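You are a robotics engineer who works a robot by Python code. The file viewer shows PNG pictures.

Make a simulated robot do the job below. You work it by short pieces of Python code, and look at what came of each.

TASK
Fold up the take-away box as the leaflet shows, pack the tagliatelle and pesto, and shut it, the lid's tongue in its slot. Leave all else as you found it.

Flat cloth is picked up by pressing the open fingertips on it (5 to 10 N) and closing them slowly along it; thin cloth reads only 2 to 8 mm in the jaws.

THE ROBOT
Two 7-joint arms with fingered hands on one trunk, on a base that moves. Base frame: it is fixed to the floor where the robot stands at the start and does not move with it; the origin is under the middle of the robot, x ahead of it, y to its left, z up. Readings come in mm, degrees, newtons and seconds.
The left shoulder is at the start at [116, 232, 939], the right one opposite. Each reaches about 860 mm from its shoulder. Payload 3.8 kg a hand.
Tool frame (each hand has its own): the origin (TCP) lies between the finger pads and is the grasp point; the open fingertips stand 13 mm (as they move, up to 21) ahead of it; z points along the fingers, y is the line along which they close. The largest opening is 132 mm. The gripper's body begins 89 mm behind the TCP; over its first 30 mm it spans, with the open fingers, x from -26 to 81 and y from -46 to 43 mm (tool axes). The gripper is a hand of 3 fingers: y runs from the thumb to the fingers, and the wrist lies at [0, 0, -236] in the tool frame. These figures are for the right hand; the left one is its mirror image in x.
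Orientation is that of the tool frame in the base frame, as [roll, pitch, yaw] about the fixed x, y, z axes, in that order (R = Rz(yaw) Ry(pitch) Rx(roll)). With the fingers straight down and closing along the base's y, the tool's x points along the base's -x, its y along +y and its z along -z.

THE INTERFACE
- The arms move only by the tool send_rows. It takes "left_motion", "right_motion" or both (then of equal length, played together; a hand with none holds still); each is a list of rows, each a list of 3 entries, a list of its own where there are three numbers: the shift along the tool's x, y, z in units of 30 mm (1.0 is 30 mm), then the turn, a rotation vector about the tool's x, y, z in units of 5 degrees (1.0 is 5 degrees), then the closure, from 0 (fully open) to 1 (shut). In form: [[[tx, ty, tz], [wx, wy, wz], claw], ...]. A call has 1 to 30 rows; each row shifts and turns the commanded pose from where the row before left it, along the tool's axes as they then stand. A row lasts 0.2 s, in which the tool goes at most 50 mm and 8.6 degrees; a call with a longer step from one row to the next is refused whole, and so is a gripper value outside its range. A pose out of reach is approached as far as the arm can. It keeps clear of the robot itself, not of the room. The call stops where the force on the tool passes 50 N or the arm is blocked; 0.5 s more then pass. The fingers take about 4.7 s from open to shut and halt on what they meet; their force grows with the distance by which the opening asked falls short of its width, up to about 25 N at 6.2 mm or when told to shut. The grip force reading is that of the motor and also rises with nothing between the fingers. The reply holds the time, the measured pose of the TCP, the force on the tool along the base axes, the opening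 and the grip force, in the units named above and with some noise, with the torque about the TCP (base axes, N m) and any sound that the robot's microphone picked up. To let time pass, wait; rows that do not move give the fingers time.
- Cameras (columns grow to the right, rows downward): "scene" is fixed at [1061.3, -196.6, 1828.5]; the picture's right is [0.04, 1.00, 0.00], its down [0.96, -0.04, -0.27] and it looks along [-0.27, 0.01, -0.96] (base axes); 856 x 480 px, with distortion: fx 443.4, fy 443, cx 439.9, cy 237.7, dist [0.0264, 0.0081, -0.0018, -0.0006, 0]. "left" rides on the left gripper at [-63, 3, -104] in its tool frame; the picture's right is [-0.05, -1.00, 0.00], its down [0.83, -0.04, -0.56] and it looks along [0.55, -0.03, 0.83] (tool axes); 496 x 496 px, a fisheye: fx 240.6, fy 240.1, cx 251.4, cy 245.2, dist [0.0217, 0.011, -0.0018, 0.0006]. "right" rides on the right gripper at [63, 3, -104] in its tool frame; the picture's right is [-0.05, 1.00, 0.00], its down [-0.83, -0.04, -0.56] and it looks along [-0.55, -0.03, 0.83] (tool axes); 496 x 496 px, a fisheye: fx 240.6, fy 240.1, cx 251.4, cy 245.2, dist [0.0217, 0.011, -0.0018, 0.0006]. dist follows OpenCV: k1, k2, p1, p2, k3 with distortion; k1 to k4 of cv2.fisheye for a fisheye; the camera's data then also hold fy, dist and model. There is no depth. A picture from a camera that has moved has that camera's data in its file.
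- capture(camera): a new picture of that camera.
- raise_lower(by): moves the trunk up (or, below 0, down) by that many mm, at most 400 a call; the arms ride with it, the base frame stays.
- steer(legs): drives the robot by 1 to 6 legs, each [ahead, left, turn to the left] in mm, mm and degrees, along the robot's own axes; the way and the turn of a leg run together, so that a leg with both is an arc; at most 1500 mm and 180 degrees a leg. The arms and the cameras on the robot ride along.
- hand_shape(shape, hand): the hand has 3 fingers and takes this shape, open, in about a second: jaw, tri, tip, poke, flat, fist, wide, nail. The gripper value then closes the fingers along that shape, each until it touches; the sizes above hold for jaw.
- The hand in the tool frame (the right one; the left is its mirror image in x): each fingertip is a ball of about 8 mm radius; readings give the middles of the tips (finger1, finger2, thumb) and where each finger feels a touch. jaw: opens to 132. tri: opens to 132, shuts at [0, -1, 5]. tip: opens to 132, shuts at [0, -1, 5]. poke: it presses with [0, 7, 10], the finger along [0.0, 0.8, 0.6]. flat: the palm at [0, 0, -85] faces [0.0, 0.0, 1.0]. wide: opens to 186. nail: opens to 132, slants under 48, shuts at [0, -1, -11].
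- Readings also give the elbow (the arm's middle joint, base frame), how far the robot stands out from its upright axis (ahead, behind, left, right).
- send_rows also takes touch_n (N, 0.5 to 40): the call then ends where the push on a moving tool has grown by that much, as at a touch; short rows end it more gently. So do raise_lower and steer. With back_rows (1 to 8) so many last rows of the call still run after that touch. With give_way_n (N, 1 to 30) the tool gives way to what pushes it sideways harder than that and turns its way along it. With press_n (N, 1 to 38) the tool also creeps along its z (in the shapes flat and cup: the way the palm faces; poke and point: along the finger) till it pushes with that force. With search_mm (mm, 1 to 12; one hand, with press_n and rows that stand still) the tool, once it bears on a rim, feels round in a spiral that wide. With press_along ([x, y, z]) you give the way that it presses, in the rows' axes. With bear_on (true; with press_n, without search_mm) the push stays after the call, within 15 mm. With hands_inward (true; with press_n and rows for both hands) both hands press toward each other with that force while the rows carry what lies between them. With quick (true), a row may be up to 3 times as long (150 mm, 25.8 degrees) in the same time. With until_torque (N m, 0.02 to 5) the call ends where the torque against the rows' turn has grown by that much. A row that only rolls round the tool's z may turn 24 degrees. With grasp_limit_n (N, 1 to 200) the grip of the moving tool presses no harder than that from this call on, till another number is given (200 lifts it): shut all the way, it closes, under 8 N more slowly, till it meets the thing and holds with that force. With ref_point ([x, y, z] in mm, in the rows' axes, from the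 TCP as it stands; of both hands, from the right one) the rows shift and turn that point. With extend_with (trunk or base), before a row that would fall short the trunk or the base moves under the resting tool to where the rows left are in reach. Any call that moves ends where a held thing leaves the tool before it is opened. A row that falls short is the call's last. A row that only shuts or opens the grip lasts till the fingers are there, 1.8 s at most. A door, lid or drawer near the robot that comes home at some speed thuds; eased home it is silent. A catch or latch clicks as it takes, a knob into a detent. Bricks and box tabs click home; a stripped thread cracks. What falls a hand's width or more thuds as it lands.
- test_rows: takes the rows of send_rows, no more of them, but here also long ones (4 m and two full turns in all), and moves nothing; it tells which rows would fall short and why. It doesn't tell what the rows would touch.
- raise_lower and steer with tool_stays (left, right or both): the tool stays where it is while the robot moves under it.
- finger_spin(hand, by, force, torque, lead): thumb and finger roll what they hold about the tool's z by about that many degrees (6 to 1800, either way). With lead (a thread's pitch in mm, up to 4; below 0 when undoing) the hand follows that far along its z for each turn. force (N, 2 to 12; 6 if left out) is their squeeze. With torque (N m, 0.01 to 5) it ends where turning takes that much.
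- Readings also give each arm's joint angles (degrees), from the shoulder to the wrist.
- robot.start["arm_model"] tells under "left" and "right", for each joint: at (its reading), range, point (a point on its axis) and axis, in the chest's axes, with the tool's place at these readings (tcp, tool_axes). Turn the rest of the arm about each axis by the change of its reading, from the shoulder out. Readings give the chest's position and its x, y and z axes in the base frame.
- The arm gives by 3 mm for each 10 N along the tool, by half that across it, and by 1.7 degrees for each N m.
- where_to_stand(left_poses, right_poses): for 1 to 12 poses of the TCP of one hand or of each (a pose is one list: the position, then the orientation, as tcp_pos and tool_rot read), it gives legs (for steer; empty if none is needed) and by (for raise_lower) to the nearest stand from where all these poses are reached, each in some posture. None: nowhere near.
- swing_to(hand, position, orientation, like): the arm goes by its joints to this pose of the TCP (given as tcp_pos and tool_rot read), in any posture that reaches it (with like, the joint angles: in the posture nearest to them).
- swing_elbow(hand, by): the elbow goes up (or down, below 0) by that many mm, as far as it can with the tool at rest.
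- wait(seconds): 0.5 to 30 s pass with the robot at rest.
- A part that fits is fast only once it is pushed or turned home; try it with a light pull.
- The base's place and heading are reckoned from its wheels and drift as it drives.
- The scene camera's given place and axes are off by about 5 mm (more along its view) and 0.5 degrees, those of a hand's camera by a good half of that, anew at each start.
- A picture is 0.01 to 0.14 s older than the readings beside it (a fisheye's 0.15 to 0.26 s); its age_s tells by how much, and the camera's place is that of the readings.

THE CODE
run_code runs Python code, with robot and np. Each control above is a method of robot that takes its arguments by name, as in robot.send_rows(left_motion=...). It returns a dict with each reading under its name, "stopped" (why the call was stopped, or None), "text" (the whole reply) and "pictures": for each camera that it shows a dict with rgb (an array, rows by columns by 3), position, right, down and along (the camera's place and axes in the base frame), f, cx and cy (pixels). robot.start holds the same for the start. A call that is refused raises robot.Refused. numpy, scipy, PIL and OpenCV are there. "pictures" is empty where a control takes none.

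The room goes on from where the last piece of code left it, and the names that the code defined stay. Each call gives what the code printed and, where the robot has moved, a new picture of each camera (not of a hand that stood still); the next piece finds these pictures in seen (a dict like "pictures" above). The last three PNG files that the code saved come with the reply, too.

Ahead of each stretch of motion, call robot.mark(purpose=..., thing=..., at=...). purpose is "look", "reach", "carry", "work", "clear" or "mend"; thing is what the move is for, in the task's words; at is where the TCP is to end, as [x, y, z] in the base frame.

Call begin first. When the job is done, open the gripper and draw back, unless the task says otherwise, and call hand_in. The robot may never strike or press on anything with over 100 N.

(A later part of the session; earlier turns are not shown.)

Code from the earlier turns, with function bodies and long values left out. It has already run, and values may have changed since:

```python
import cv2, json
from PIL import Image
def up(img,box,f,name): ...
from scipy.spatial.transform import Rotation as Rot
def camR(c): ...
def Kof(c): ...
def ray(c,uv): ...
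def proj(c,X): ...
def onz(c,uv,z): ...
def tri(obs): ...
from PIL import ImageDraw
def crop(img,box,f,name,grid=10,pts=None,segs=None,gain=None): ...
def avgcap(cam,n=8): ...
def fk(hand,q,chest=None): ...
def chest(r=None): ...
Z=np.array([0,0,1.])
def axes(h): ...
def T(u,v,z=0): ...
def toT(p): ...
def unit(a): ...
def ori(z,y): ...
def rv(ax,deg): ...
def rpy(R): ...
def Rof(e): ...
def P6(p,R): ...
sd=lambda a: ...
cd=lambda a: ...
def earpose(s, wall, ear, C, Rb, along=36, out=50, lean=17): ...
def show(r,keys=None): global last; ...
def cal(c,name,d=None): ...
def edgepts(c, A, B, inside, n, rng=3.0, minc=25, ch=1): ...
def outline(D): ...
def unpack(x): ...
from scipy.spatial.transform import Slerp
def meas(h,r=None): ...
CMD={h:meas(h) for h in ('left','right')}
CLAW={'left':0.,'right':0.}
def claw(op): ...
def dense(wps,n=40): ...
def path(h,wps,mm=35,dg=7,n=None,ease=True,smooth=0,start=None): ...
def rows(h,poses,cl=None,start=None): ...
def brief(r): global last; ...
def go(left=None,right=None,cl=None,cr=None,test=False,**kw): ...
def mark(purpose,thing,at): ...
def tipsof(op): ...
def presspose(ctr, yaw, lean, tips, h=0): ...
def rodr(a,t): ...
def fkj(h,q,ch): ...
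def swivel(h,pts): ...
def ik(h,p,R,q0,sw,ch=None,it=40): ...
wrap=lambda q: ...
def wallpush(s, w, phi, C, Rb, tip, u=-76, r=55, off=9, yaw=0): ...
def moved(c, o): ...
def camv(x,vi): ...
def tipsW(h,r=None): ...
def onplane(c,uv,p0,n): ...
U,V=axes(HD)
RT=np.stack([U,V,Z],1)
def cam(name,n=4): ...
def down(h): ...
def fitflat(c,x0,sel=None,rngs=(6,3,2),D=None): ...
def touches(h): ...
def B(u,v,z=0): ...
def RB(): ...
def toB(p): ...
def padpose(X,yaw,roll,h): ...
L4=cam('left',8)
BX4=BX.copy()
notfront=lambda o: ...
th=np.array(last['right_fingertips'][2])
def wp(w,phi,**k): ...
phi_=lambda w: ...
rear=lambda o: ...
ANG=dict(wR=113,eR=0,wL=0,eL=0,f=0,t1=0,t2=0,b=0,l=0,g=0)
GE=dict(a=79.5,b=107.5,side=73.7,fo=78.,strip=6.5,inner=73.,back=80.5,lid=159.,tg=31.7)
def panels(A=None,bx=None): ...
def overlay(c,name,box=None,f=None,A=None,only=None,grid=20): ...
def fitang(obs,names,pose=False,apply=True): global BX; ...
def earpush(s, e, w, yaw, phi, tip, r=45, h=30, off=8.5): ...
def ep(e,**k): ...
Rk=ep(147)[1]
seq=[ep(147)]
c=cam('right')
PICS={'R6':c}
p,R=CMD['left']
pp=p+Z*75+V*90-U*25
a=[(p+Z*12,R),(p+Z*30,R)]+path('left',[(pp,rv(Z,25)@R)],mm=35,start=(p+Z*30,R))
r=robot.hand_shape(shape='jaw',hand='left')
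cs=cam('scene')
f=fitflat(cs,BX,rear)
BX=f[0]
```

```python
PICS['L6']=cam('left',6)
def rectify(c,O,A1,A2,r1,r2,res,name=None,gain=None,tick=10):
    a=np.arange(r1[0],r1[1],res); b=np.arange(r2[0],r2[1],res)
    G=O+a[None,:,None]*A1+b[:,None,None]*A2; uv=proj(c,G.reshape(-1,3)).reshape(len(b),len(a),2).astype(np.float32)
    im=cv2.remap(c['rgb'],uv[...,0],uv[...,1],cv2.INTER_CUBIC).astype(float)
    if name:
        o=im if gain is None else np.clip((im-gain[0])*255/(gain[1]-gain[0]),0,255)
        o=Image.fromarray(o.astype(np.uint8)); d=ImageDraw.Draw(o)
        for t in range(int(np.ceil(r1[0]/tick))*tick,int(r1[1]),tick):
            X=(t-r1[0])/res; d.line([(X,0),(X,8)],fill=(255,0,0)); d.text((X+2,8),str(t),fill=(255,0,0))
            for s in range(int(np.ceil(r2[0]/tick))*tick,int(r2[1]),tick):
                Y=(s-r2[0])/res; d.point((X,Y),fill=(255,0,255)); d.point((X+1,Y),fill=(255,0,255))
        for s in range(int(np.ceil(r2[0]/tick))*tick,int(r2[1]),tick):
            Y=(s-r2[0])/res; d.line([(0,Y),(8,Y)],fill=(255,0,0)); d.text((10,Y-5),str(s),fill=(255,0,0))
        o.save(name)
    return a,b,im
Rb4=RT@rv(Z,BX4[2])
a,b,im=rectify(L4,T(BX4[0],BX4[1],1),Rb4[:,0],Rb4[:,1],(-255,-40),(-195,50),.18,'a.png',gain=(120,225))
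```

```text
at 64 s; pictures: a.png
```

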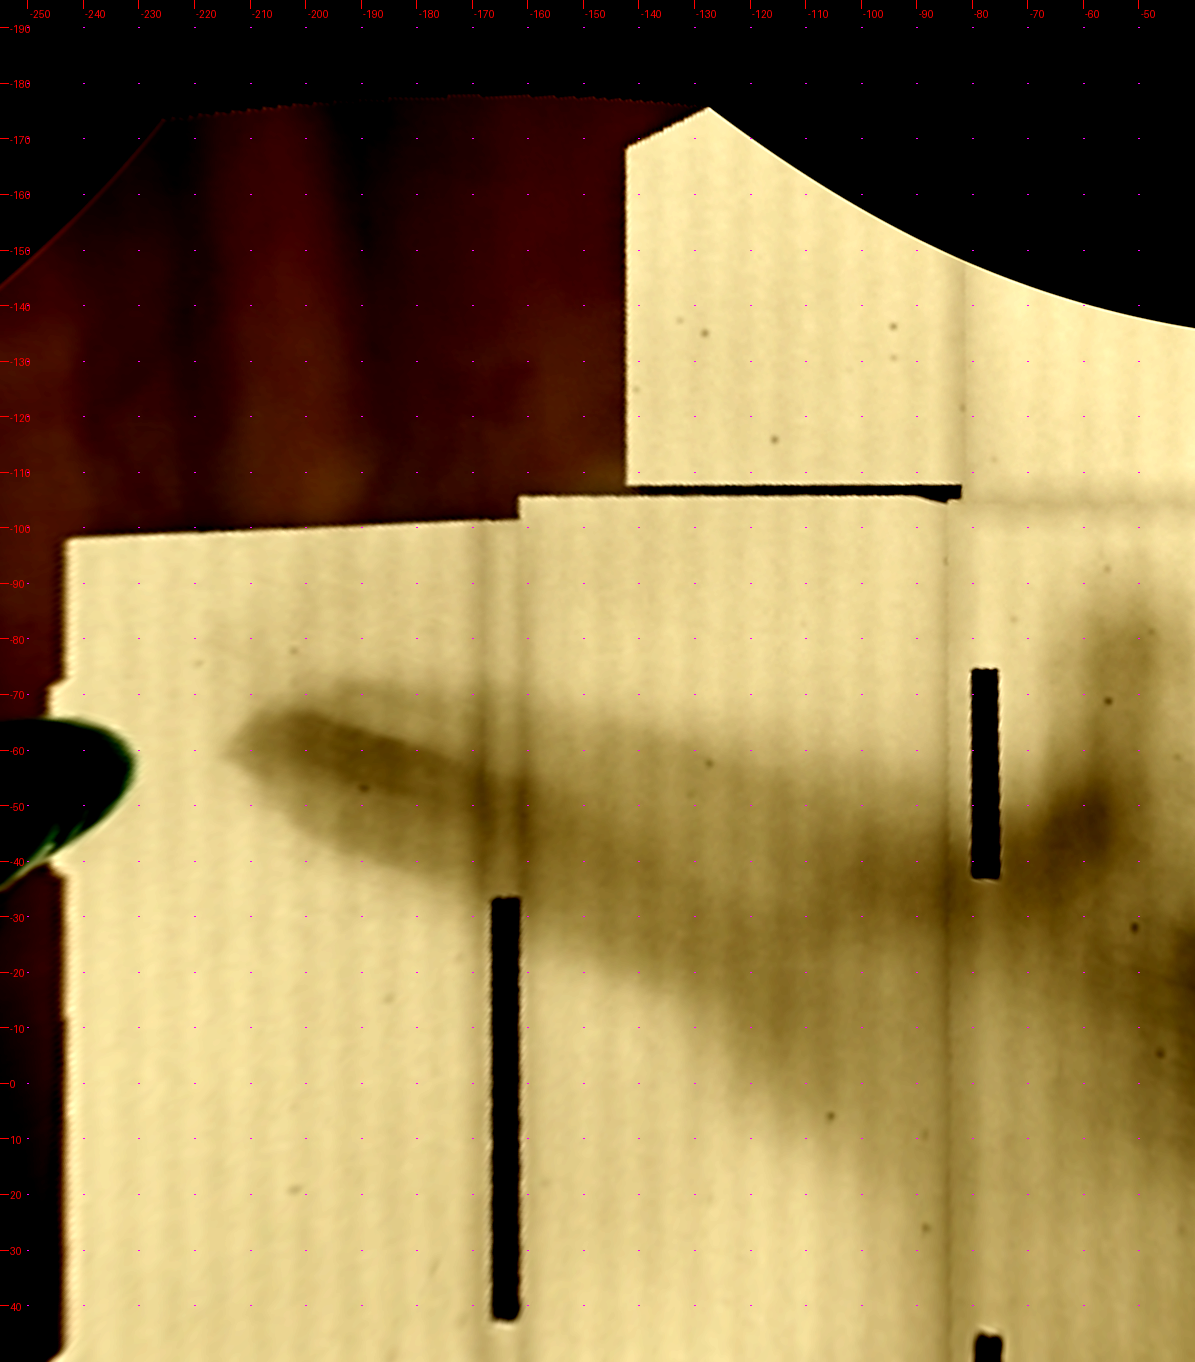

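```python
def tipsof(op):
    y=op/2+8; return np.array([[12,y,5],[-12,y,5],[0,-y-1.3,4]])
ph=presspose(B(22,-28,1),-173,20,tipsof(56),h=14)
CMD['right']=(meas('right')[0]-(U*1.5+V*1.5),CMD['right'][1])
Rm=Slerp([0,1],Rot.from_matrix([CMD['right'][1],ph[1]]))
Rp=path('right',[(ph[0]+Z*75-U*12,Rm(.7).as_matrix()),ph],n=18,smooth=2)
fl=np.array([0,26,5.])
def wl(w,phi,u=-64,**k): return wallpush(1,w,phi,B(0,0,-1),RB(),fl,u=u,**k)
pl=wl(0,32,r=108,off=-8)
Lm=Slerp([0,1],Rot.from_matrix([CMD['left'][1],pl[1]]))
Lp=path('left',[(pl[0]+Z*45+U*45-V*10,Lm(.65).as_matrix()),pl],n=18,smooth=2)
for i,(pp,RR) in enumerate(Lp[::3]): print(toT(pp+tipsof(max(36,132-5.6*3*i))@RR.T).ravel())
go(Lp,Rp,claw(36),test=True)
fin1=np.array([-12,26,5.])
def el(e,r=42,h=26,**k): return earpush(1,e,np.interp(e,[0,45,90,145],[78,83,81,78]),0.66*max(e,0),np.interp(e,[-20,50],[78,90]),fin1,r=r,h=h,**k)
go(left=Lp+[wl(0,32,r=57,off=18)]+[wl(w,phi_(w),r=57) for w in (45,90,120,144)]+[el(e) for e in (0,50,100,145)],test=True)
```

```text
[-165.2  248.    55.9 -156.   225.8   56.4 -298.5  179.7   57.5]
[-209.2  269.4   48.1 -195.8  249.7   50.7 -311.5  188.1   73.5]
[-256.   285.8   43.8 -238.7  269.7   47.5 -325.6  203.5   87.5]
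[-301.4  297.1   43.2 -280.8  285.3   47.1 -340.1  223.6   98.1]
[-340.8  298.9   33.4 -318.   291.9   36.5 -353.6  241.1   91.6]
[-372.8  292.7   14.4 -348.9  290.6   15.6 -366.7  254.1   68.1]
18 every row is in reach
left fingertips at the last pose, as now bent (base frame): [[535.0, 253.0, 748.0], [511.0, 258.0, 747.0], [508.0, 179.0, 876.0]]
right fingertips at the last pose, as now bent (base frame): [[559.0, -61.0, 804.0], [537.0, -59.0, 812.0], [554.0, 13.0, 804.0]]
27 left hand would fall short: row 24, 25 (row 24: joint 4 at its end (1 is at the shoulder); short by 39.0 mm and 4.0 degrees; another posture of the arm reaches the last pose; with extend_with the robot looks for a place from which the rows are in reach)
left fingertips at the last pose, as now bent (base frame): [[460.0, 101.0, 812.0], [457.0, 77.0, 812.0], [608.0, 76.0, 814.0]]
at 64 s; pictures: scene
```

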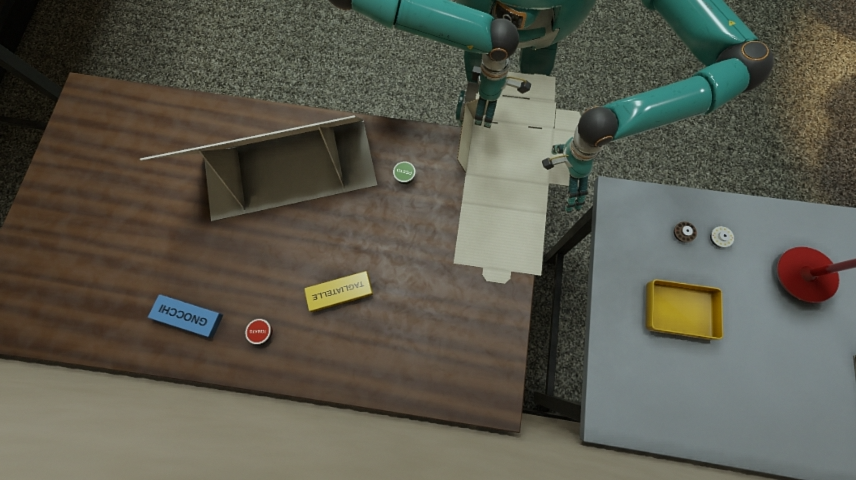

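```python
mark('reach','take-away box',ph[0])
r=go(Lp,Rp,claw(36))
PICS['R7']=cam('right',6); PICS['L7']=cam('left',6); PICS['S7']=cam('scene',6); print(toT(tipsW('right')))
overlay(PICS['R7'],'a.png',A=dict(wR=72,eR=72)); overlay(PICS['L7'],'b.png',A=dict(wR=72,eR=72))
```

```text
t 68.5 stopped: None ["left joints allow a turn about the tool's z of: [60.0, -280.0]", "right joints allow a turn about the tool's z of: [40.0, -330.0]"] chest [155.9, 58.6, 1051.7]
  left T [-372.3  279.7   32.8] err [2.3 0.4 0.1] [ 0.5 -0.4 -0. ] F [-0.9 -0.1 -0.4] M [0.0, 0.01, 0.01] op 35.6 0.1 
     q [75.6, 108.4, -78.8, 122.1, -14.6, 43.4, -110.4] elbowT [-585.9  598.4  335.3] tips [[-11.6, 25.9, 5.2], [11.9, 25.8, 5.3], [-0.1, -27.4, 3.7]] {"left joints allow a turn about the tool's z of": [60.0, -280.0]}
  right T [-291.2   47.8   30.5] err [0.1 3.1 1.2] [ 0.1  0.3 -0.2] F [-0.6  0.3  0.2] M [0.02, -0.02, 0.02] op 55.8 0.1 
     q [134.3, 32.9, -107.6, 82.4, 129.1, -78.5, 147.6] elbowT [-337.6 -175.2  362. ] tips [[11.9, 35.9, 5.3], [-12.2, 35.9, 5.0], [0.1, -36.8, 4.3]] {"right joints allow a turn about the tool's z of": [40.0, -330.0]}
[[-277.5   12.8   23.8]
 [-300.    10.6   32.2]
 [-296.9   83.8   24.1]]
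at 69 s; pictures: scene, right, left, a.png, b.png
```

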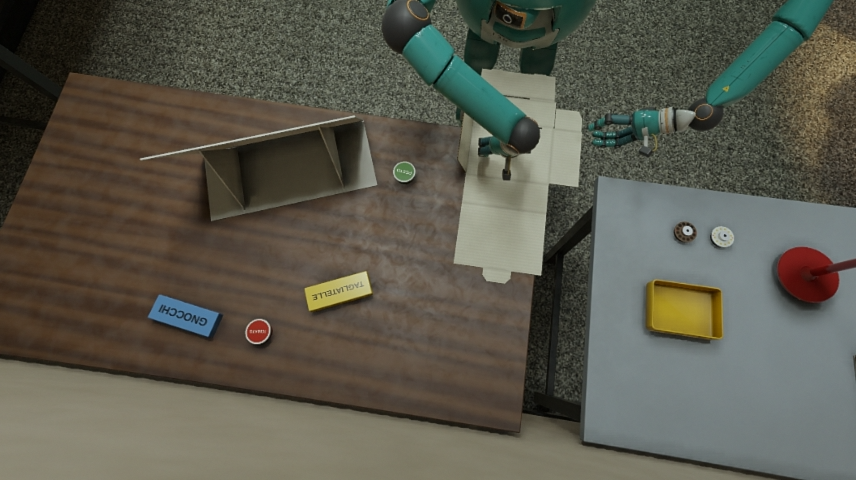

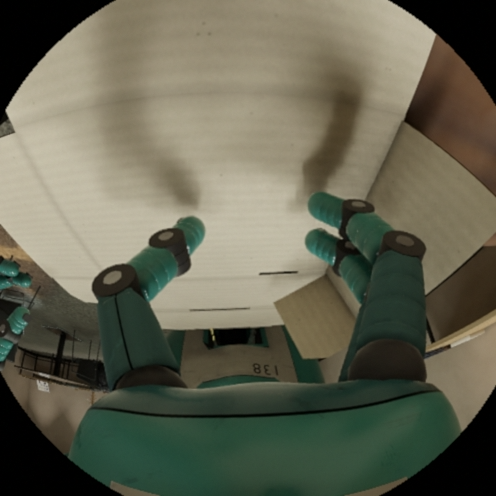

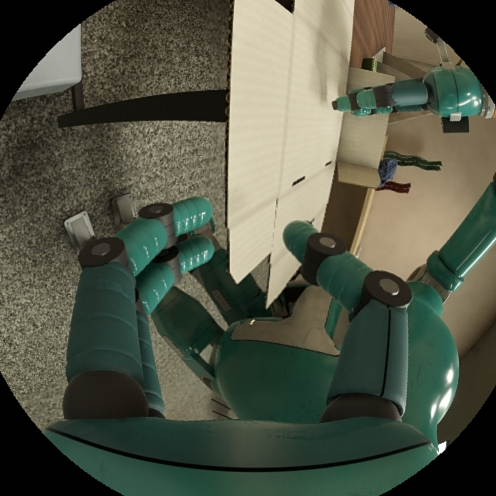

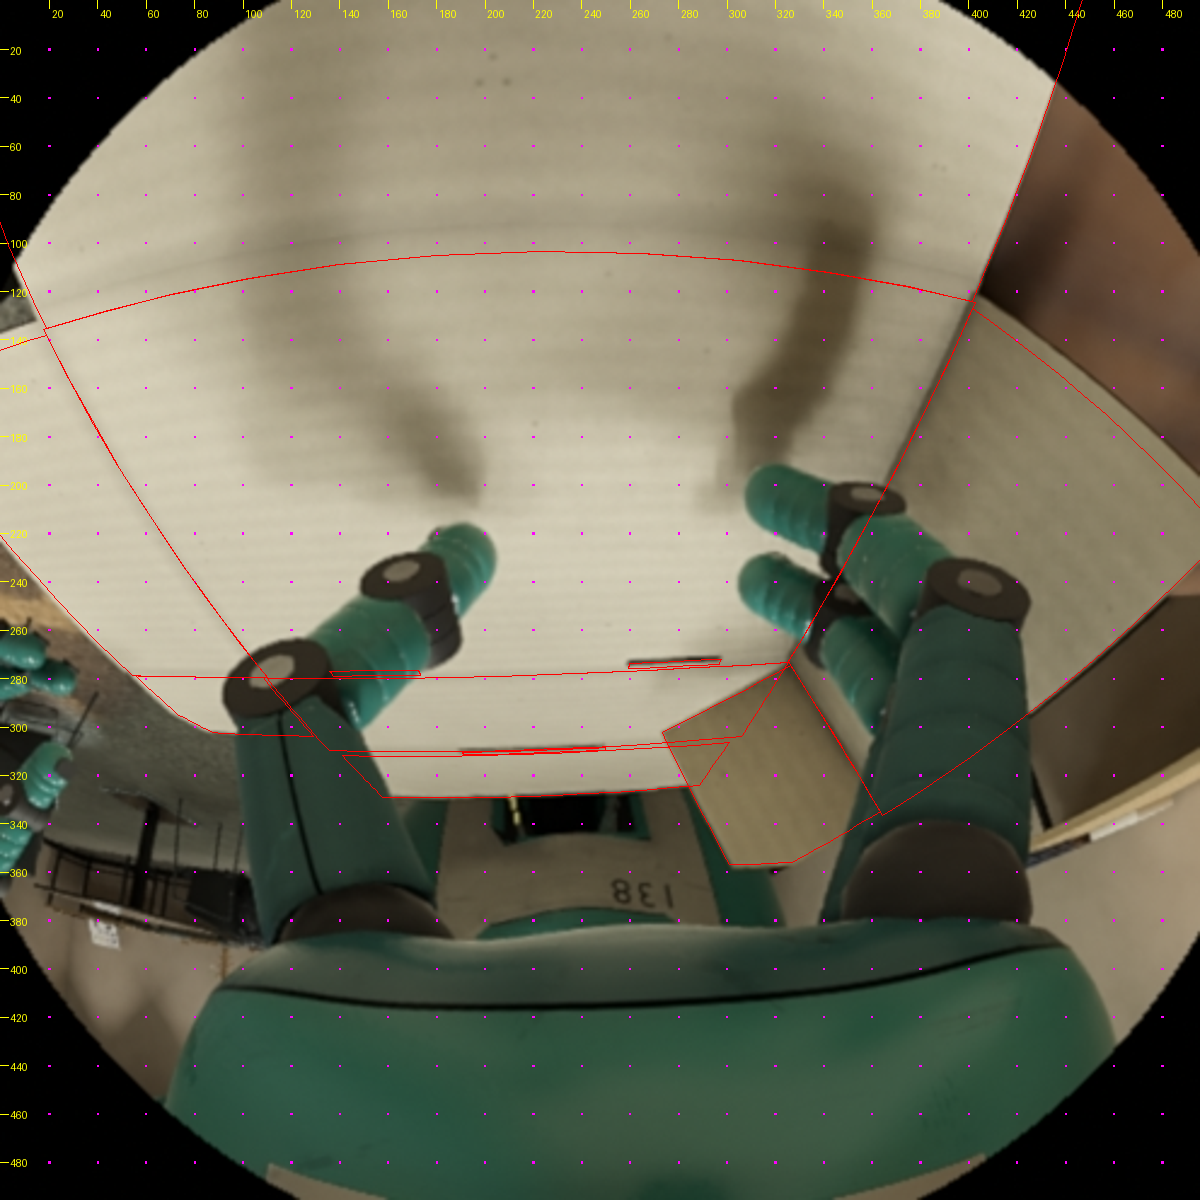

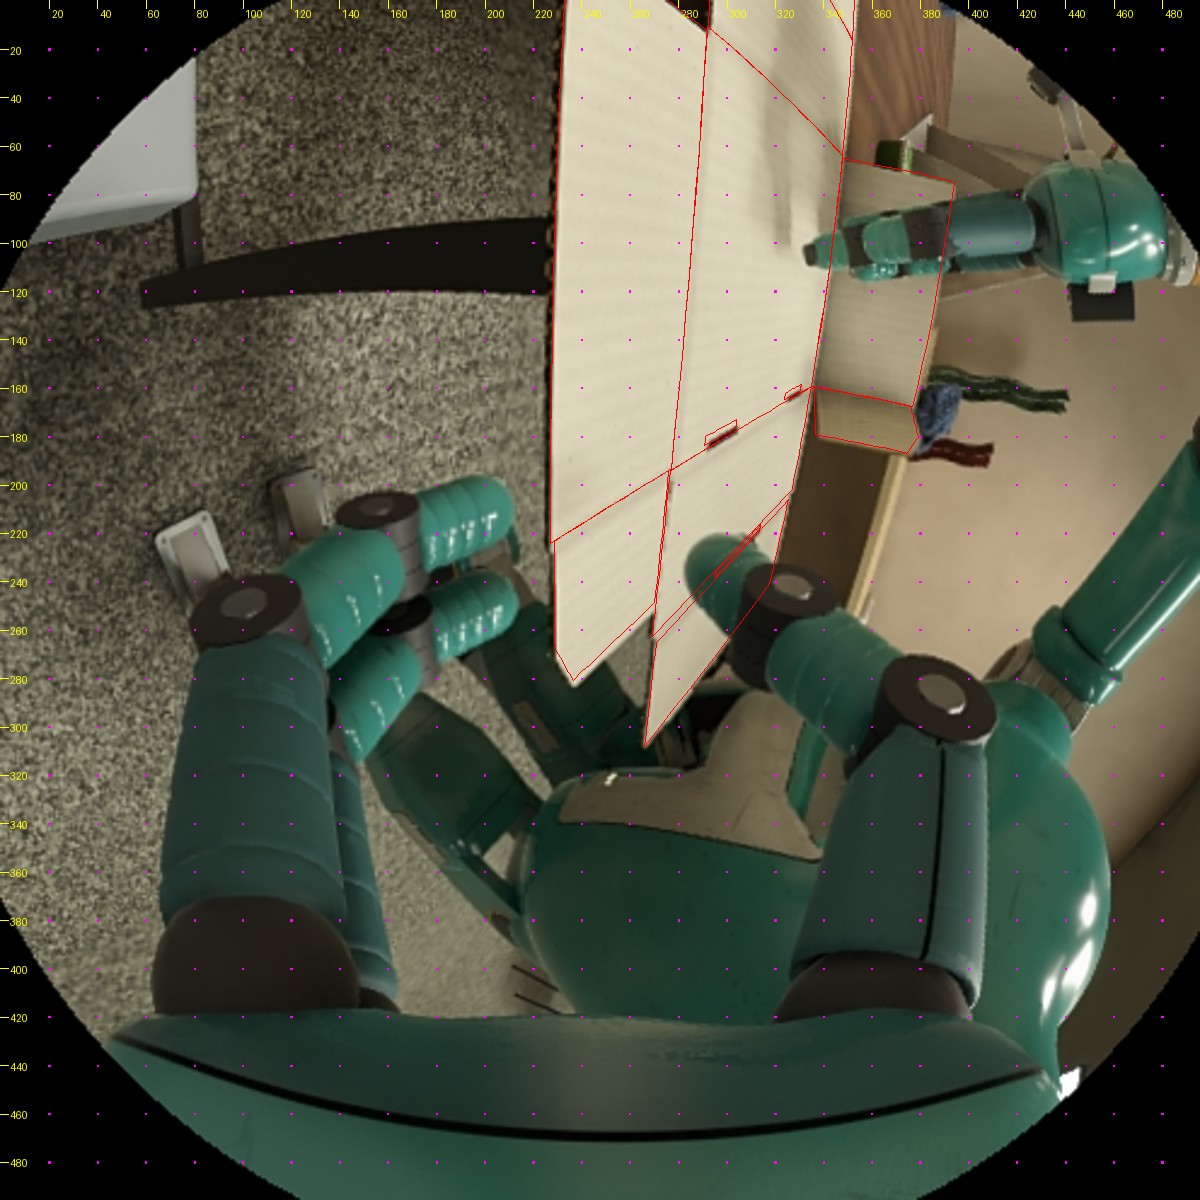

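```python
ANG.update(wR=72,eR=72)
p,R=CMD['right']
mark('work','take-away box',p-Z*15)
r=go(right=[(p-Z*8,R),(p-Z*14,R),(p-Z*18,R),(p-Z*21,R)]+[(p-Z*22,R)]*2,press_n=20,press_along=down('right'),bear_on=True); touches('right')
cs=cam('scene'); f=fitflat(cs,BX,rear); print(f); BX=f[0]
seq=[wl(0,32,r=92,off=9),wl(0,32,r=72,off=16),wl(0,32,r=58,off=14),wl(12,32,r=58,off=11)]+[wl(w,phi_(w),r=58,off=np.interp(w,[80,120],[9,10.5])) for w in list(range(25,136,10))+[142]]
a=path('left',seq,mm=16,dg=5)
go(left=a,test=True)
mark('work','take-away box: left side wall',a[-1][0])
r=go(left=a); touches('left'); touches('right')
c=cam('left'); overlay(c,'a.png',A=dict(wL=142))
```

```text
t 70.2 stopped: None ["right joints allow a turn about the tool's z of: [40.0, -330.0]"] chest [153.1, 58.8, 1051.2]
  left T [-372.8  278.6   31.7] err [ 1.8 -0.8 -1. ] [ 0.5 -0.3 -0. ] F [-0.2 -0.6  0.3] M [0.03, 0.01, -0.01] op 35.6 0.0 
     q [75.6, 108.4, -78.8, 122.1, -14.6, 43.4, -110.4] elbowT [-585.9  598.4  335.3] tips [[-11.6, 25.9, 5.2], [11.9, 25.8, 5.3], [-0.1, -27.4, 3.7]] {}
  right T [-291.4   46.7   17.8] err [0. 0. 0.] [0. 0. 0.] F [-2.7 -3.2 22.6] M [0.29, -0.06, 0.02] op 55.6 0.0 
     q [132.8, 32.7, -107.4, 82.3, 127.9, -77.4, 147.7] elbowT [-337.1 -176.1  355.7] tips [[11.9, 35.9, 5.3], [-12.2, 35.9, 5.0], [0.1, -35.6, 4.1]] {'right_still pressing with': 20, 'right_touch': [[15.9, 36.7, 14.2], None, [5.2, -39.5, 14.5]], "right joints allow a turn about the tool's z of": [40.0, -330.0]}
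   touch right [4.  0.8 8.9] 9.8 T [-276.8   10.5    1.1]
   touch right [ 5.1 -3.9 10.4] 12.2 T [-295.8   85.1    0.3]
(array([-309.3,   73.3,    0.3]), 66, 0.08)
16 every row is in reach
left fingertips at the last pose, as now bent (base frame): [[503.0, 84.0, 824.0], [479.0, 88.0, 824.0], [482.0, 37.0, 841.0]]
t 73.9 stopped: None ["left joints allow a turn about the tool's z of: [170.0, -170.0]"] chest [153.0, 59.1, 1051.4]
  left T [-372.9  120.9   57.5] err [0.7 2.5 0.9] [ 0.6 -0.8  0.1] F [-0.1  4.1  4.1] M [0.16, 0.0, -0.03] op 35.5 0.1 
     q [115.0, 70.2, -79.8, 135.7, -87.0, 64.5, 2.1] elbowT [-398.2  485.6  325.6] tips [[-11.4, 24.0, 4.7], [11.1, 25.2, 5.0], [-0.1, -27.4, 3.7]] {'left_touch': [[-8.4, 23.7, 14.0], [13.1, 24.7, 14.3], None], "left joints allow a turn about the tool's z of": [170.0, -170.0]}
  right T [-291.    47.4   17.7] err [ 0.4  0.7 -0.1] [-0.   0.2  0.2] F [-1.8 -4.2 20.8] M [0.38, -0.05, 0.01] op 56.4 0.0 
     q [132.7, 32.7, -107.4, 82.3, 127.9, -77.4, 147.5] elbowT [-336.5 -177.7  358.1] tips [[11.9, 35.9, 5.3], [-12.2, 35.9, 5.0], [-0.3, -36.2, 3.1]] {'right_still pressing with': 20, 'right_touch': [[16.0, 36.2, 14.3], None, [5.0, -41.0, 14.0]]}
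   touch left [ 3.  -0.3  9.3] 9.8 T [-364.3  139.5   37.3]
   touch left [ 2.  -0.5  9.3] 9.5 T [-385.8  140.2   36.4]
   touch right [4.1 0.3 9. ] 9.9 T [-276.3   11.8    0.8]
   touch right [ 5.3 -4.8 10.9] 13.0 T [-295.9   87.3    0.6]
at 74 s; pictures: scene, right, left, a.png
```

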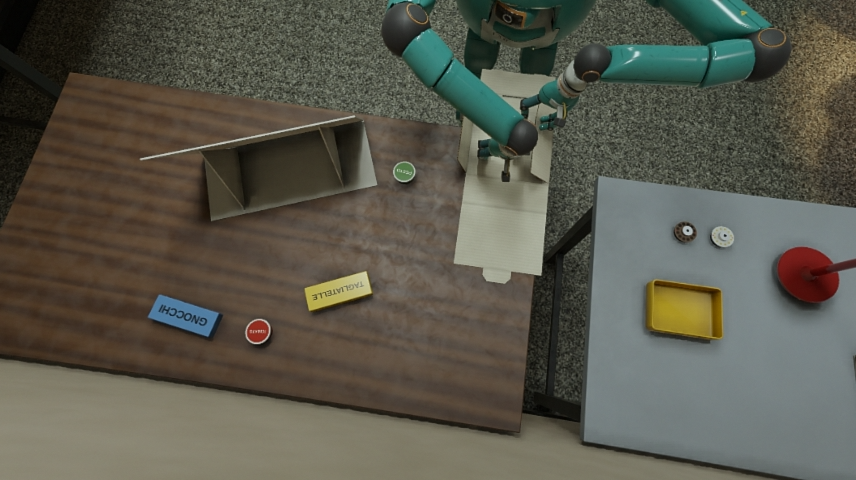

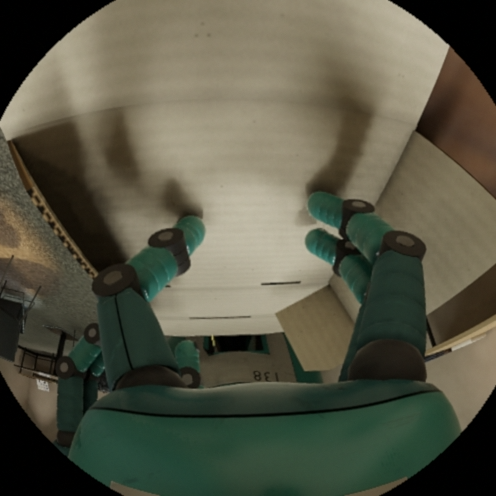

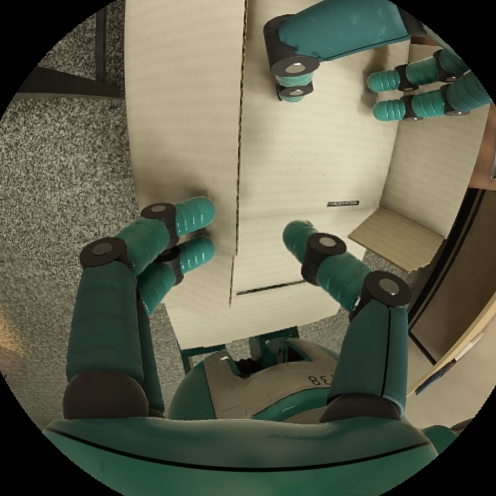

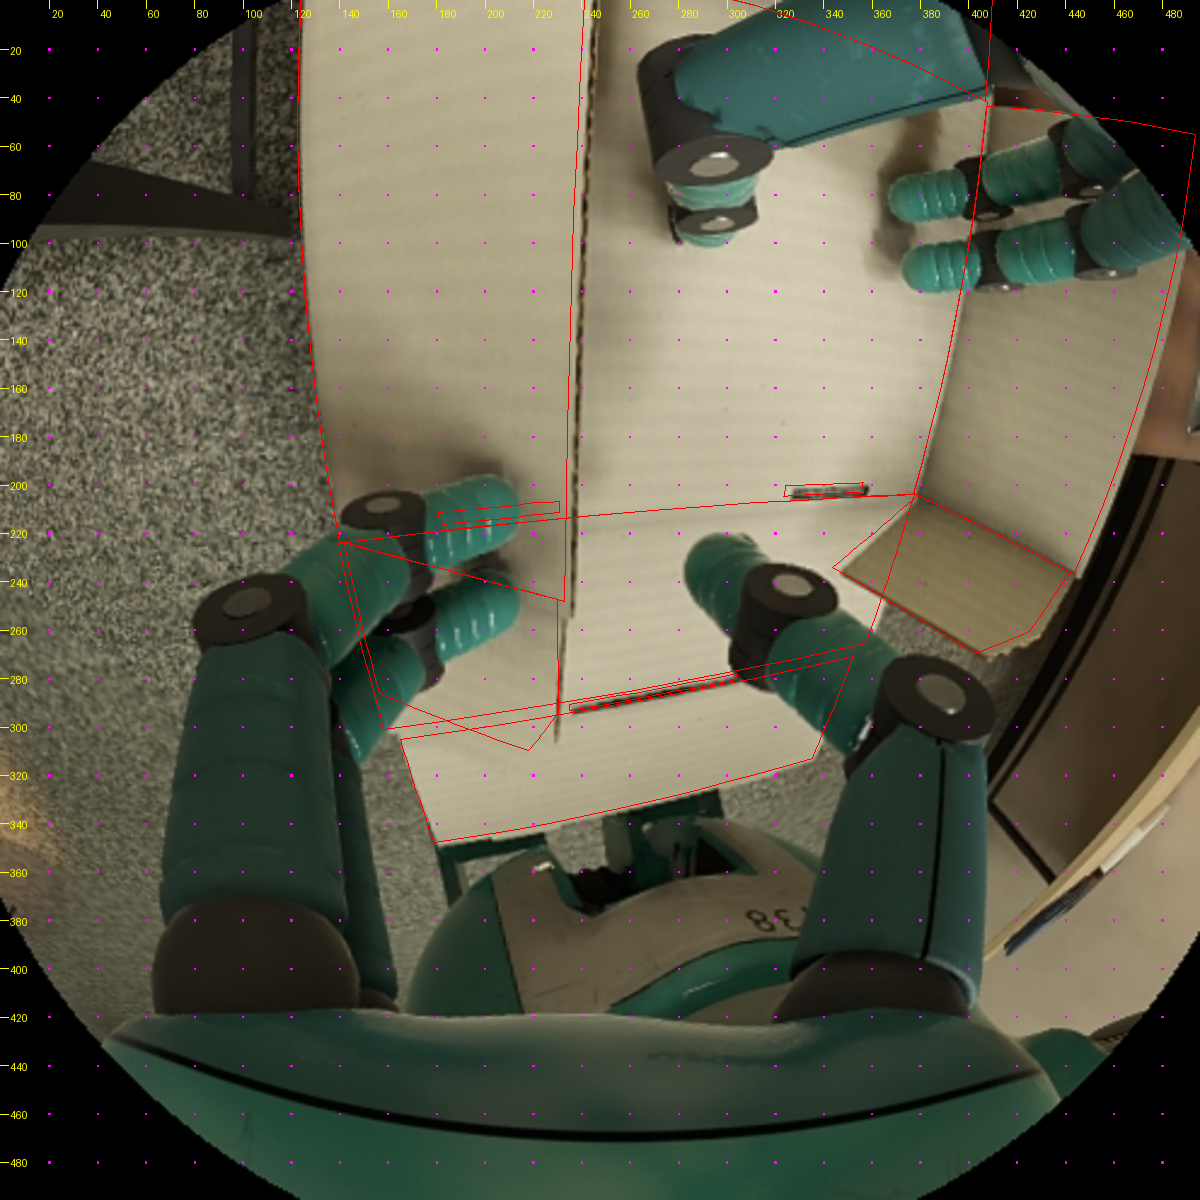

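```python
for i in range(3):
    r=robot.wait(seconds=1.5); last=r; print(r['time'],np.array(r['left_mean force'])@RT,r['left_moment'])
```

```text
75.4 [-0.   3.1  5.1] [0.15, 0.02, -0.05]
76.9 [0.1 2.5 4.9] [0.17, 0.02, -0.03]
78.4 [-0.   2.5  5.1] [0.15, 0.04, 0.02]
at 78 s; pictures: scene
```

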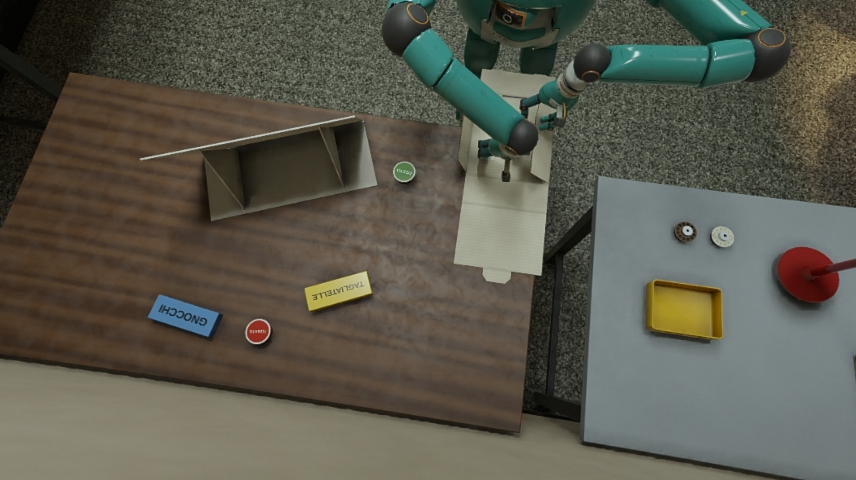

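```python
def tilt(pose,tip,ax,deg):
    p,R=pose; R2=rv(ax,deg)@R; return p+R@tip-R2@tip,R2
def el(e,r=42,h=26,w=None,**k):
    return tilt(earpush(1,e,w or np.interp(e,[0,45,90,145],[78,83,81,78]),0.66*max(e,0),np.interp(e,[0,50],[74,90]),fin1,r=r,h=h,**k),fin1,V,np.interp(e,[0,90],[14,0]))
seq=[tilt(wl(w,72,r=57,off=10),fl,V,t) for w,t in ((125,2),(108,4),(90,6))]+[el(0,r=5,h=45,w=76,off=11),el(0,r=36,h=30,w=72,off=12)]
a=path('left',seq,mm=20,dg=6)
b=path('left',[el(e) for e in range(0,141,10)],mm=14,dg=7,start=a[-1])
go(left=a+b,test=True)
mark('work','take-away box: left ear',b[-1][0])
r=go(left=a); touches('left')
c=cam('left'); overlay(c,'a.png',A=dict(wL=78))
```

```text
24 every row is in reach
left fingertips at the last pose, as now bent (base frame): [[505.0, 94.0, 813.0], [501.0, 71.0, 813.0], [555.0, 75.0, 814.0]]
t 80.9 stopped: None ["left joints allow a turn about the tool's z of: [160.0, -180.0]"] chest [154.9, 60.2, 1050.4]
  left T [-432.1  178.    38.1] err [ 1.5  0.9 -1.2] [ 0.  -0.4  0.4] F [0.4 0.2 0.7] M [-0.01, -0.02, -0.01] op 36.5 0.1 
     q [109.8, 80.5, -81.5, 139.1, -73.4, 64.6, -8.7] elbowT [-439.3  528.8  318.2] tips [[-11.6, 25.8, 4.6], [11.3, 25.0, 4.8], [-0.1, -27.4, 3.7]] {"left joints allow a turn about the tool's z of": [160.0, -180.0]}
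  right T [-292.    47.3   17. ] err [-0.6  0.6 -0.8] [ 0.  -0.   0.3] F [-3.2 -3.8 20.7] M [0.33, -0.08, 0.07] op 55.8 0.1 
     q [133.0, 32.7, -107.3, 82.3, 127.9, -77.6, 147.6] elbowT [-337.5 -178.7  355.1] tips [[11.9, 35.9, 5.3], [-12.2, 35.9, 5.0], [0.1, -36.7, 4.3]] {'right_still pressing with': 20, 'right_touch': [[16.2, 37.2, 14.0], None, [5.3, -40.1, 13.7]]}
at 81 s; pictures: scene, left, a.png
```

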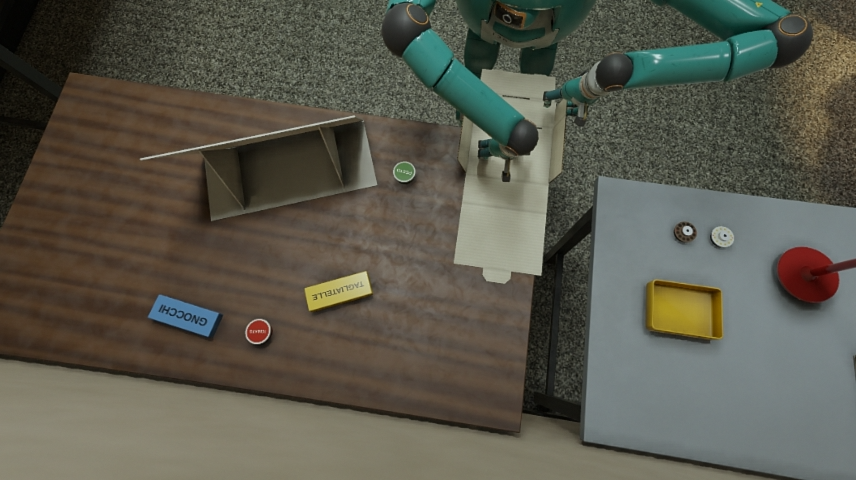

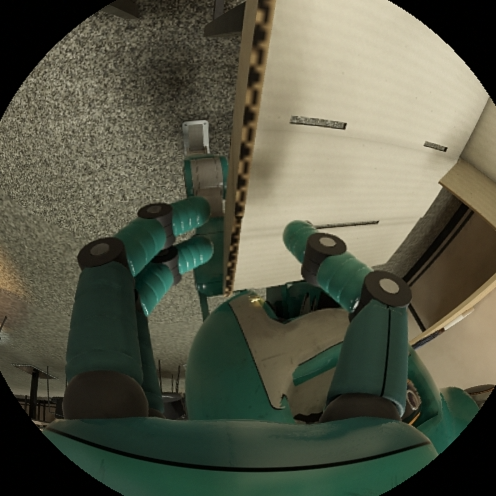

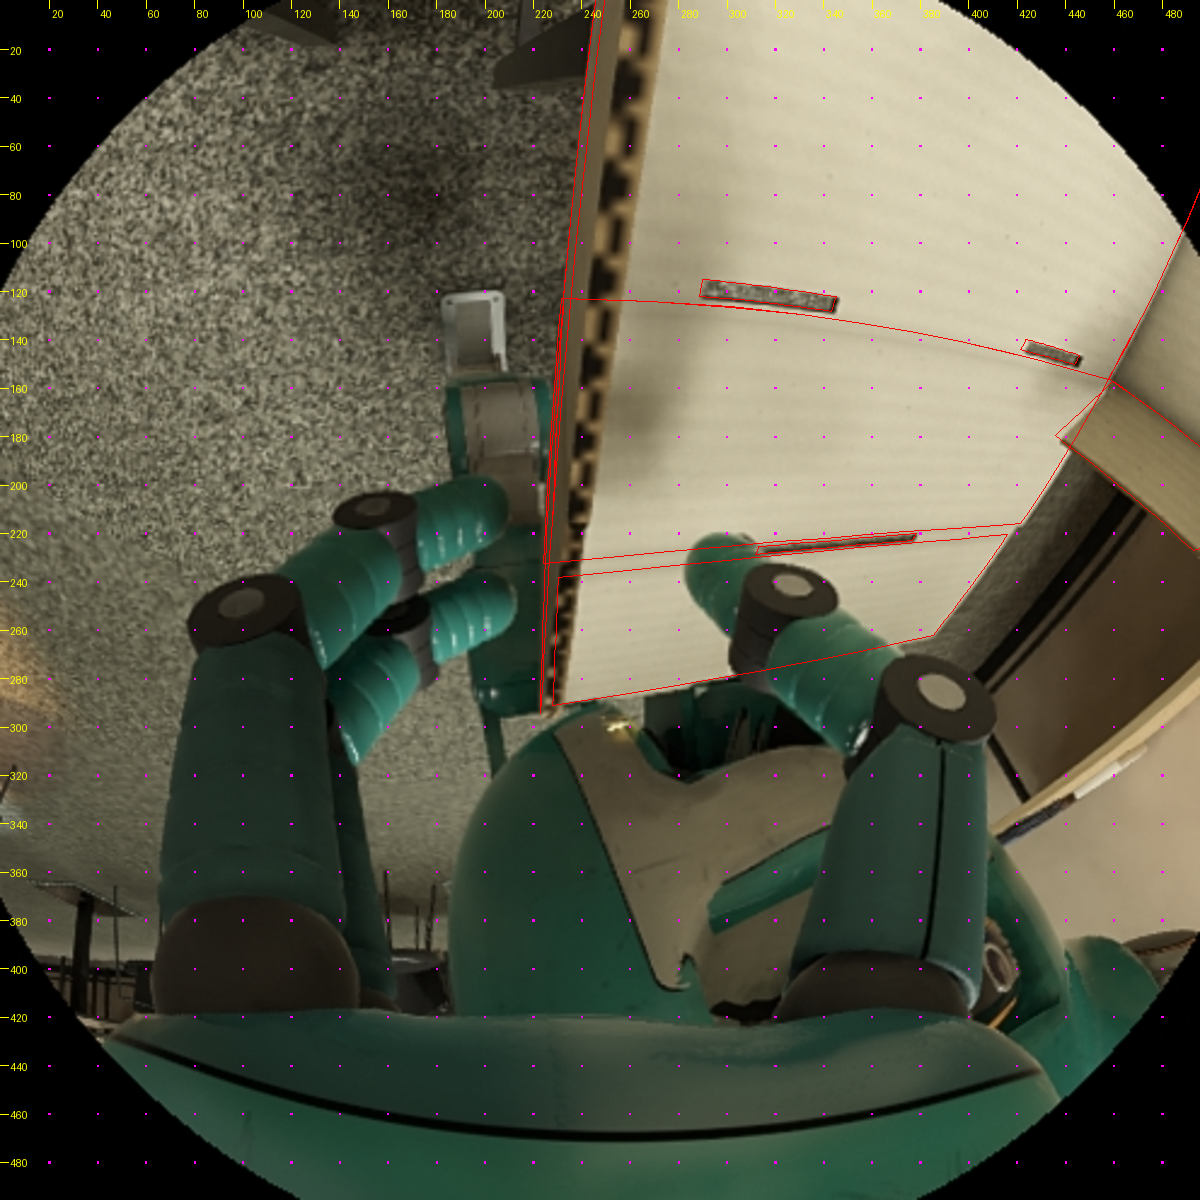

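```python
ANG.update(wL=80.5)
wv=lambda e:np.interp(e,[0,45,90,145],[81,85,84,82])
b=path('left',[el(e,w=wv(e),h=28) for e in range(0,141,10)],mm=14,dg=7)
r=go(left=b); touches('left')
c=cam('left'); overlay(c,'a.png',A=dict(wL=82,eL=140))
```

```text
t 84.6 stopped: None ["left joints allow a turn about the tool's z of: [260.0, -80.0]"] chest [155.7, 59.6, 1051.7]
  left T [-333.1  141.2   35.9] err [ 2.4  0.8 -1.4] [0.2 0.1 0.4] F [-0.8 -0.1  0.4] M [0.01, 0.03, 0.02] op 36.3 0.1 
     q [122.2, 59.7, -89.2, 123.1, -84.7, 76.5, 92.4] elbowT [-364.4  429.4  337.3] tips [[-11.6, 25.8, 4.6], [11.3, 25.0, 4.8], [-0.1, -27.4, 3.7]] {'left_touch': [[-17.2, 21.0, 6.4], None, None], "left joints allow a turn about the tool's z of": [260.0, -80.0]}
  right T [-291.    46.1   17.2] err [ 0.4 -0.6 -0.6] [ 0.  -0.1  0.3] F [-0.9 -1.5 19.9] M [0.28, -0.09, 0.05] op 56.2 0.2 
     q [132.6, 32.7, -107.4, 82.4, 127.7, -77.3, 147.6] elbowT [-335.7 -178.7  358.6] tips [[11.9, 35.9, 5.3], [-12.2, 35.9, 5.0], [-0.4, -36.8, 4.3]] {'right_still pressing with': 20, 'right_touch': [[16.3, 35.7, 13.8], None, [4.6, -41.5, 13.7]]}
   touch left [-5.6 -4.8  1.8] 7.6 T [-355.   157.2   29.6]
at 85 s; pictures: scene, left, a.png
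```

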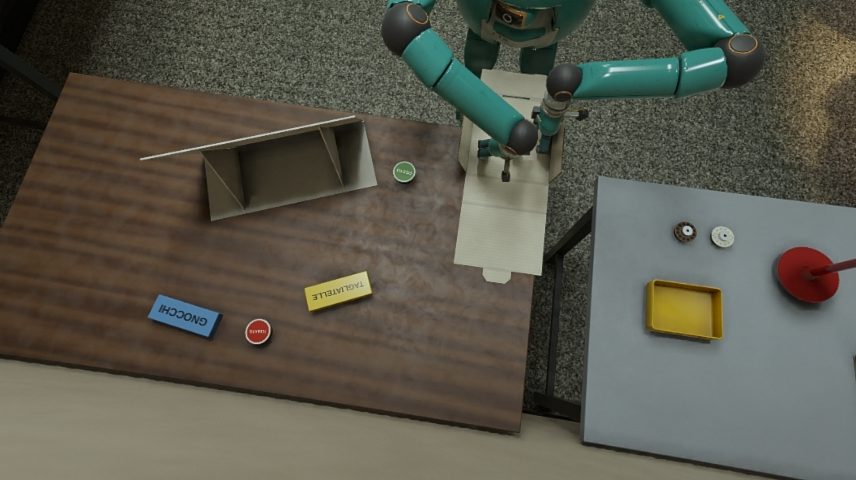

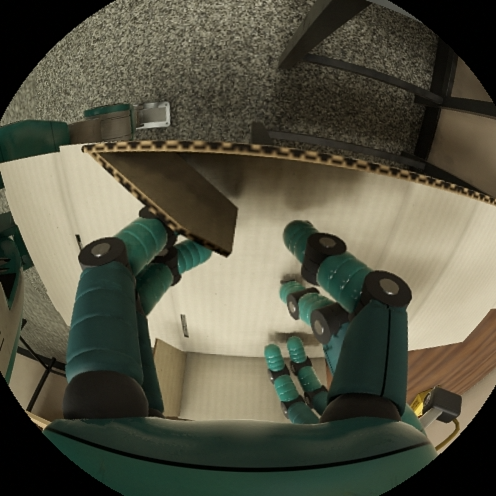

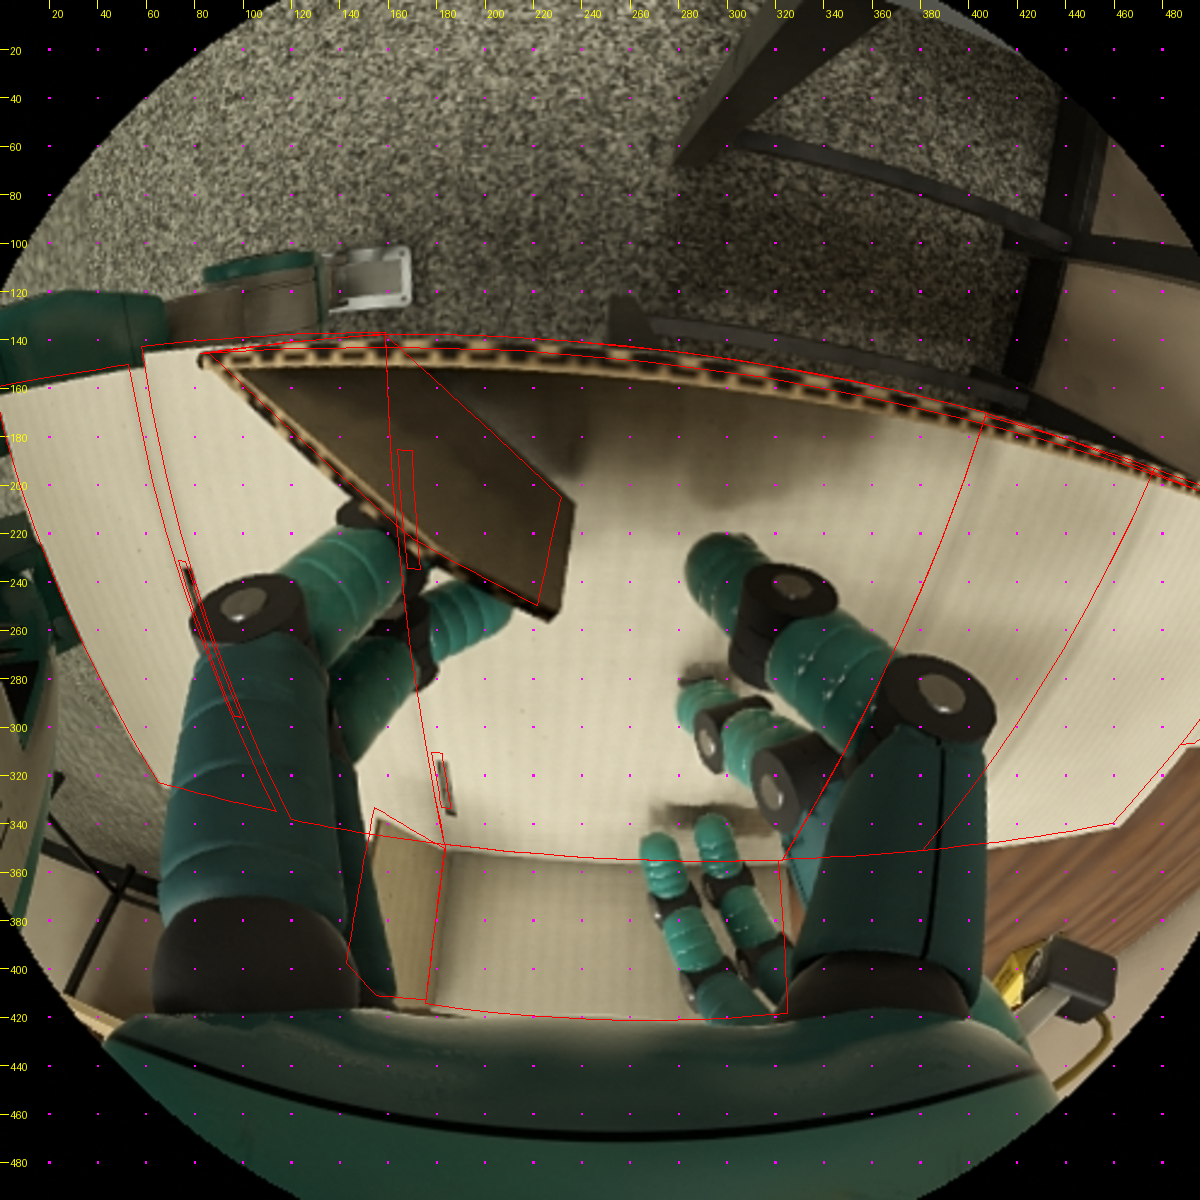

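```python
GE.update(fo=76.,strip=7.); ANG.update(wL=78,eL=73)
thl=np.array([0,-37.3,4.])
def fpose(X,phi,tl_,psi=0,tip=thl):
    R=rv([0,1,0],-tl_)@rv([1,0,0],-(90-phi))@rv([0,1,0],psi)@ori([0,0,-1],[-1,0,0]); R=RB()@R
    return B(*X)-R@tip,R
def fo_(f,r=60,off=12,v=87): return (-80.5-r*cd(f)-off*sd(f),v,r*sd(f)-off*cd(f))
def fi_(b,r=44,off=11,v=82): return (-75+r*sd(b)-off*cd(b),v,77+r*cd(b)+off*sd(b))
p,R=CMD['left']; Rk=R
rel=[]
for e,h in ((125,32),(108,40),(92,54),(84,72),(84,94)):
    pp,RR=el(e,h=h,w=83); rel.append((pp+RR@fin1-Rk@fin1,Rk))
app=[fpose((-62,120,100),68,4,8),fpose((-105,140,62),38,10,10),fpose((-135,138,5),16,18,4),fpose((-140,125,-17),12,20),fpose(fo_(0,off=17),12,20)]
lift=[fpose(fo_(f),np.interp(f,[0,60],[12,4]),22) for f in (10,25,40,55,70,86)]
over=[fpose((-89,82,92),2,22),fpose(fi_(25),2,22,2),fpose(fi_(50),5,22,3),fpose(fi_(75),10,22,3),fpose(fi_(92),18,22,3)]
turn=[fpose(fi_(100,v=65),35,22,9),fpose(fi_(104,v=42),52,22,10),fpose(fi_(106,v=18),70,22,6),fpose(fi_(108,v=0),90,20,0)]
shL=fkj('left',last['left_joint angles'],chest())[2][1]; print(toB(shL))
for pp,RR in rel+app+lift+over+turn:
    w=pp-RR[:,2]*236; print(toB(pp+tipsof(56)@RR.T).ravel(),toB(w),round(float(np.linalg.norm(w-shL))))
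go(left=rel+app+lift+over+turn,cl=claw(56),test=True)
```

```text
[-337.4  214.   278. ]
[-70.9  48.   36.5 -71.9  72.   36.5   1.9  63.1  37.5] [-35.4  61.5 277.5] 338
[-83.1  45.7  44.9 -84.1  69.7  44.9 -10.4  60.8  45.9] [-47.6  59.2 285.9] 329
[-95.   47.7  58.7 -96.   71.7  58.7 -22.3  62.8  59.7] [-59.5  61.2 299.7] 318
[-100.8   51.3   76.4 -101.8   75.3   76.4  -28.1   66.4   77.4] [-65.4  64.8 317.4] 313
[-100.8   54.    98.3 -101.8   78.    98.3  -28.1   69.    99.3] [-65.4  67.5 339.3] 315
[-135.5  112.3  107.9 -134.8  134.6   99.   -62.   120.   100. ] [-81.2 211.  324.4] 260
[-179.2  141.9   65.9 -175.9  156.6   47.2 -105.   140.    62. ] [-126.1  331.4  210.1] 251
[-208.5  138.6   -5.6 -201.4  145.3  -27.5 -135.   138.     5. ] [-175.1  370.6   62.1] 312
[-212.8  121.5  -31.2 -204.8  126.5  -53.3 -140.   125.   -17. ] [-192.1  359.8   17.1] 332
[-213.3   83.5  -31.2 -205.3   88.5  -53.3 -140.5   87.   -17. ] [-192.6  321.8   17.1] 317
[-214.    83.8  -18.1 -205.1   88.2  -40.  -141.7   87.    -1.4] [-192.9  322.9   25.8] 310
[-212.3   84.2   -2.1 -203.4   87.8  -24.1 -139.9   87.    14.5] [-188.1  324.3   34. ] 307
[-206.6   84.6   12.9 -197.6   87.4   -9.2 -134.2   87.    29.4] [-179.2  325.4   41.2] 306
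[-197.2   85.    25.8 -188.2   87.     3.6 -124.7   87.    42.3] [-166.6  326.2   46.4] 309
[-184.7   85.2   35.9 -175.7   86.8   13.7 -112.3   87.    52.3] [-153.2  326.4   53.8] 311
[-169.1   85.2   42.6 -160.1   86.8   20.4  -96.7   87.    59. ] [-137.5  326.4   60.6] 316
[-161.4   80.6   75.6 -152.5   81.4   53.4  -89.    82.    92. ] [-126.7  321.9   85.8] 305
[-138.8   83.1  105.2 -129.9   84.    83.   -66.4   82.   121.5] [-96.3 323.  118.5] 309
[-120.9   83.8   97.6 -111.9   85.9   75.4  -48.4   82.   113.7] [-79.1 322.7 124. ] 320
[-107.9   82.7   83.   -99.    86.9   61.1  -35.3   82.    99. ] [-74.  320.  128.7] 321
[-103.2   81.    70.4  -94.6   88.4   49.2  -30.6   82.    86.5] [-81.5 311.8 146.4] 304
[-103.    66.7   67.7  -95.6   80.5   49.5  -29.8   65.    80.2] [-81.3 264.  209.6] 270
[-103.    39.8   65.4  -97.4   58.7   51.7  -29.6   42.    77. ] [-96.7 191.5 256.3] 243
[-101.2    9.    57.7  -98.2   31.6   50.1  -29.7   18.    75.4] [-126.2  101.   282.3] 240
[-98.3 -12.   47.9 -98.3  12.   47.9 -29.8  -0.   73.9] [-146.9   -0.   286.6] 287
25 left hand would fall short: row 24, 25 (row 24: joint 3, 4 at its end (1 is at the shoulder); short by 26.0 mm and 17.0 degrees; another posture of the arm reaches the last pose; with extend_with the robot looks for a place from which the rows are in reach)
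left fingertips at the last pose, as now bent (base frame): [[456.0, 35.0, 832.0], [452.0, 11.0, 832.0], [502.0, 14.0, 851.0]]
at 85 s; pictures: scene
```

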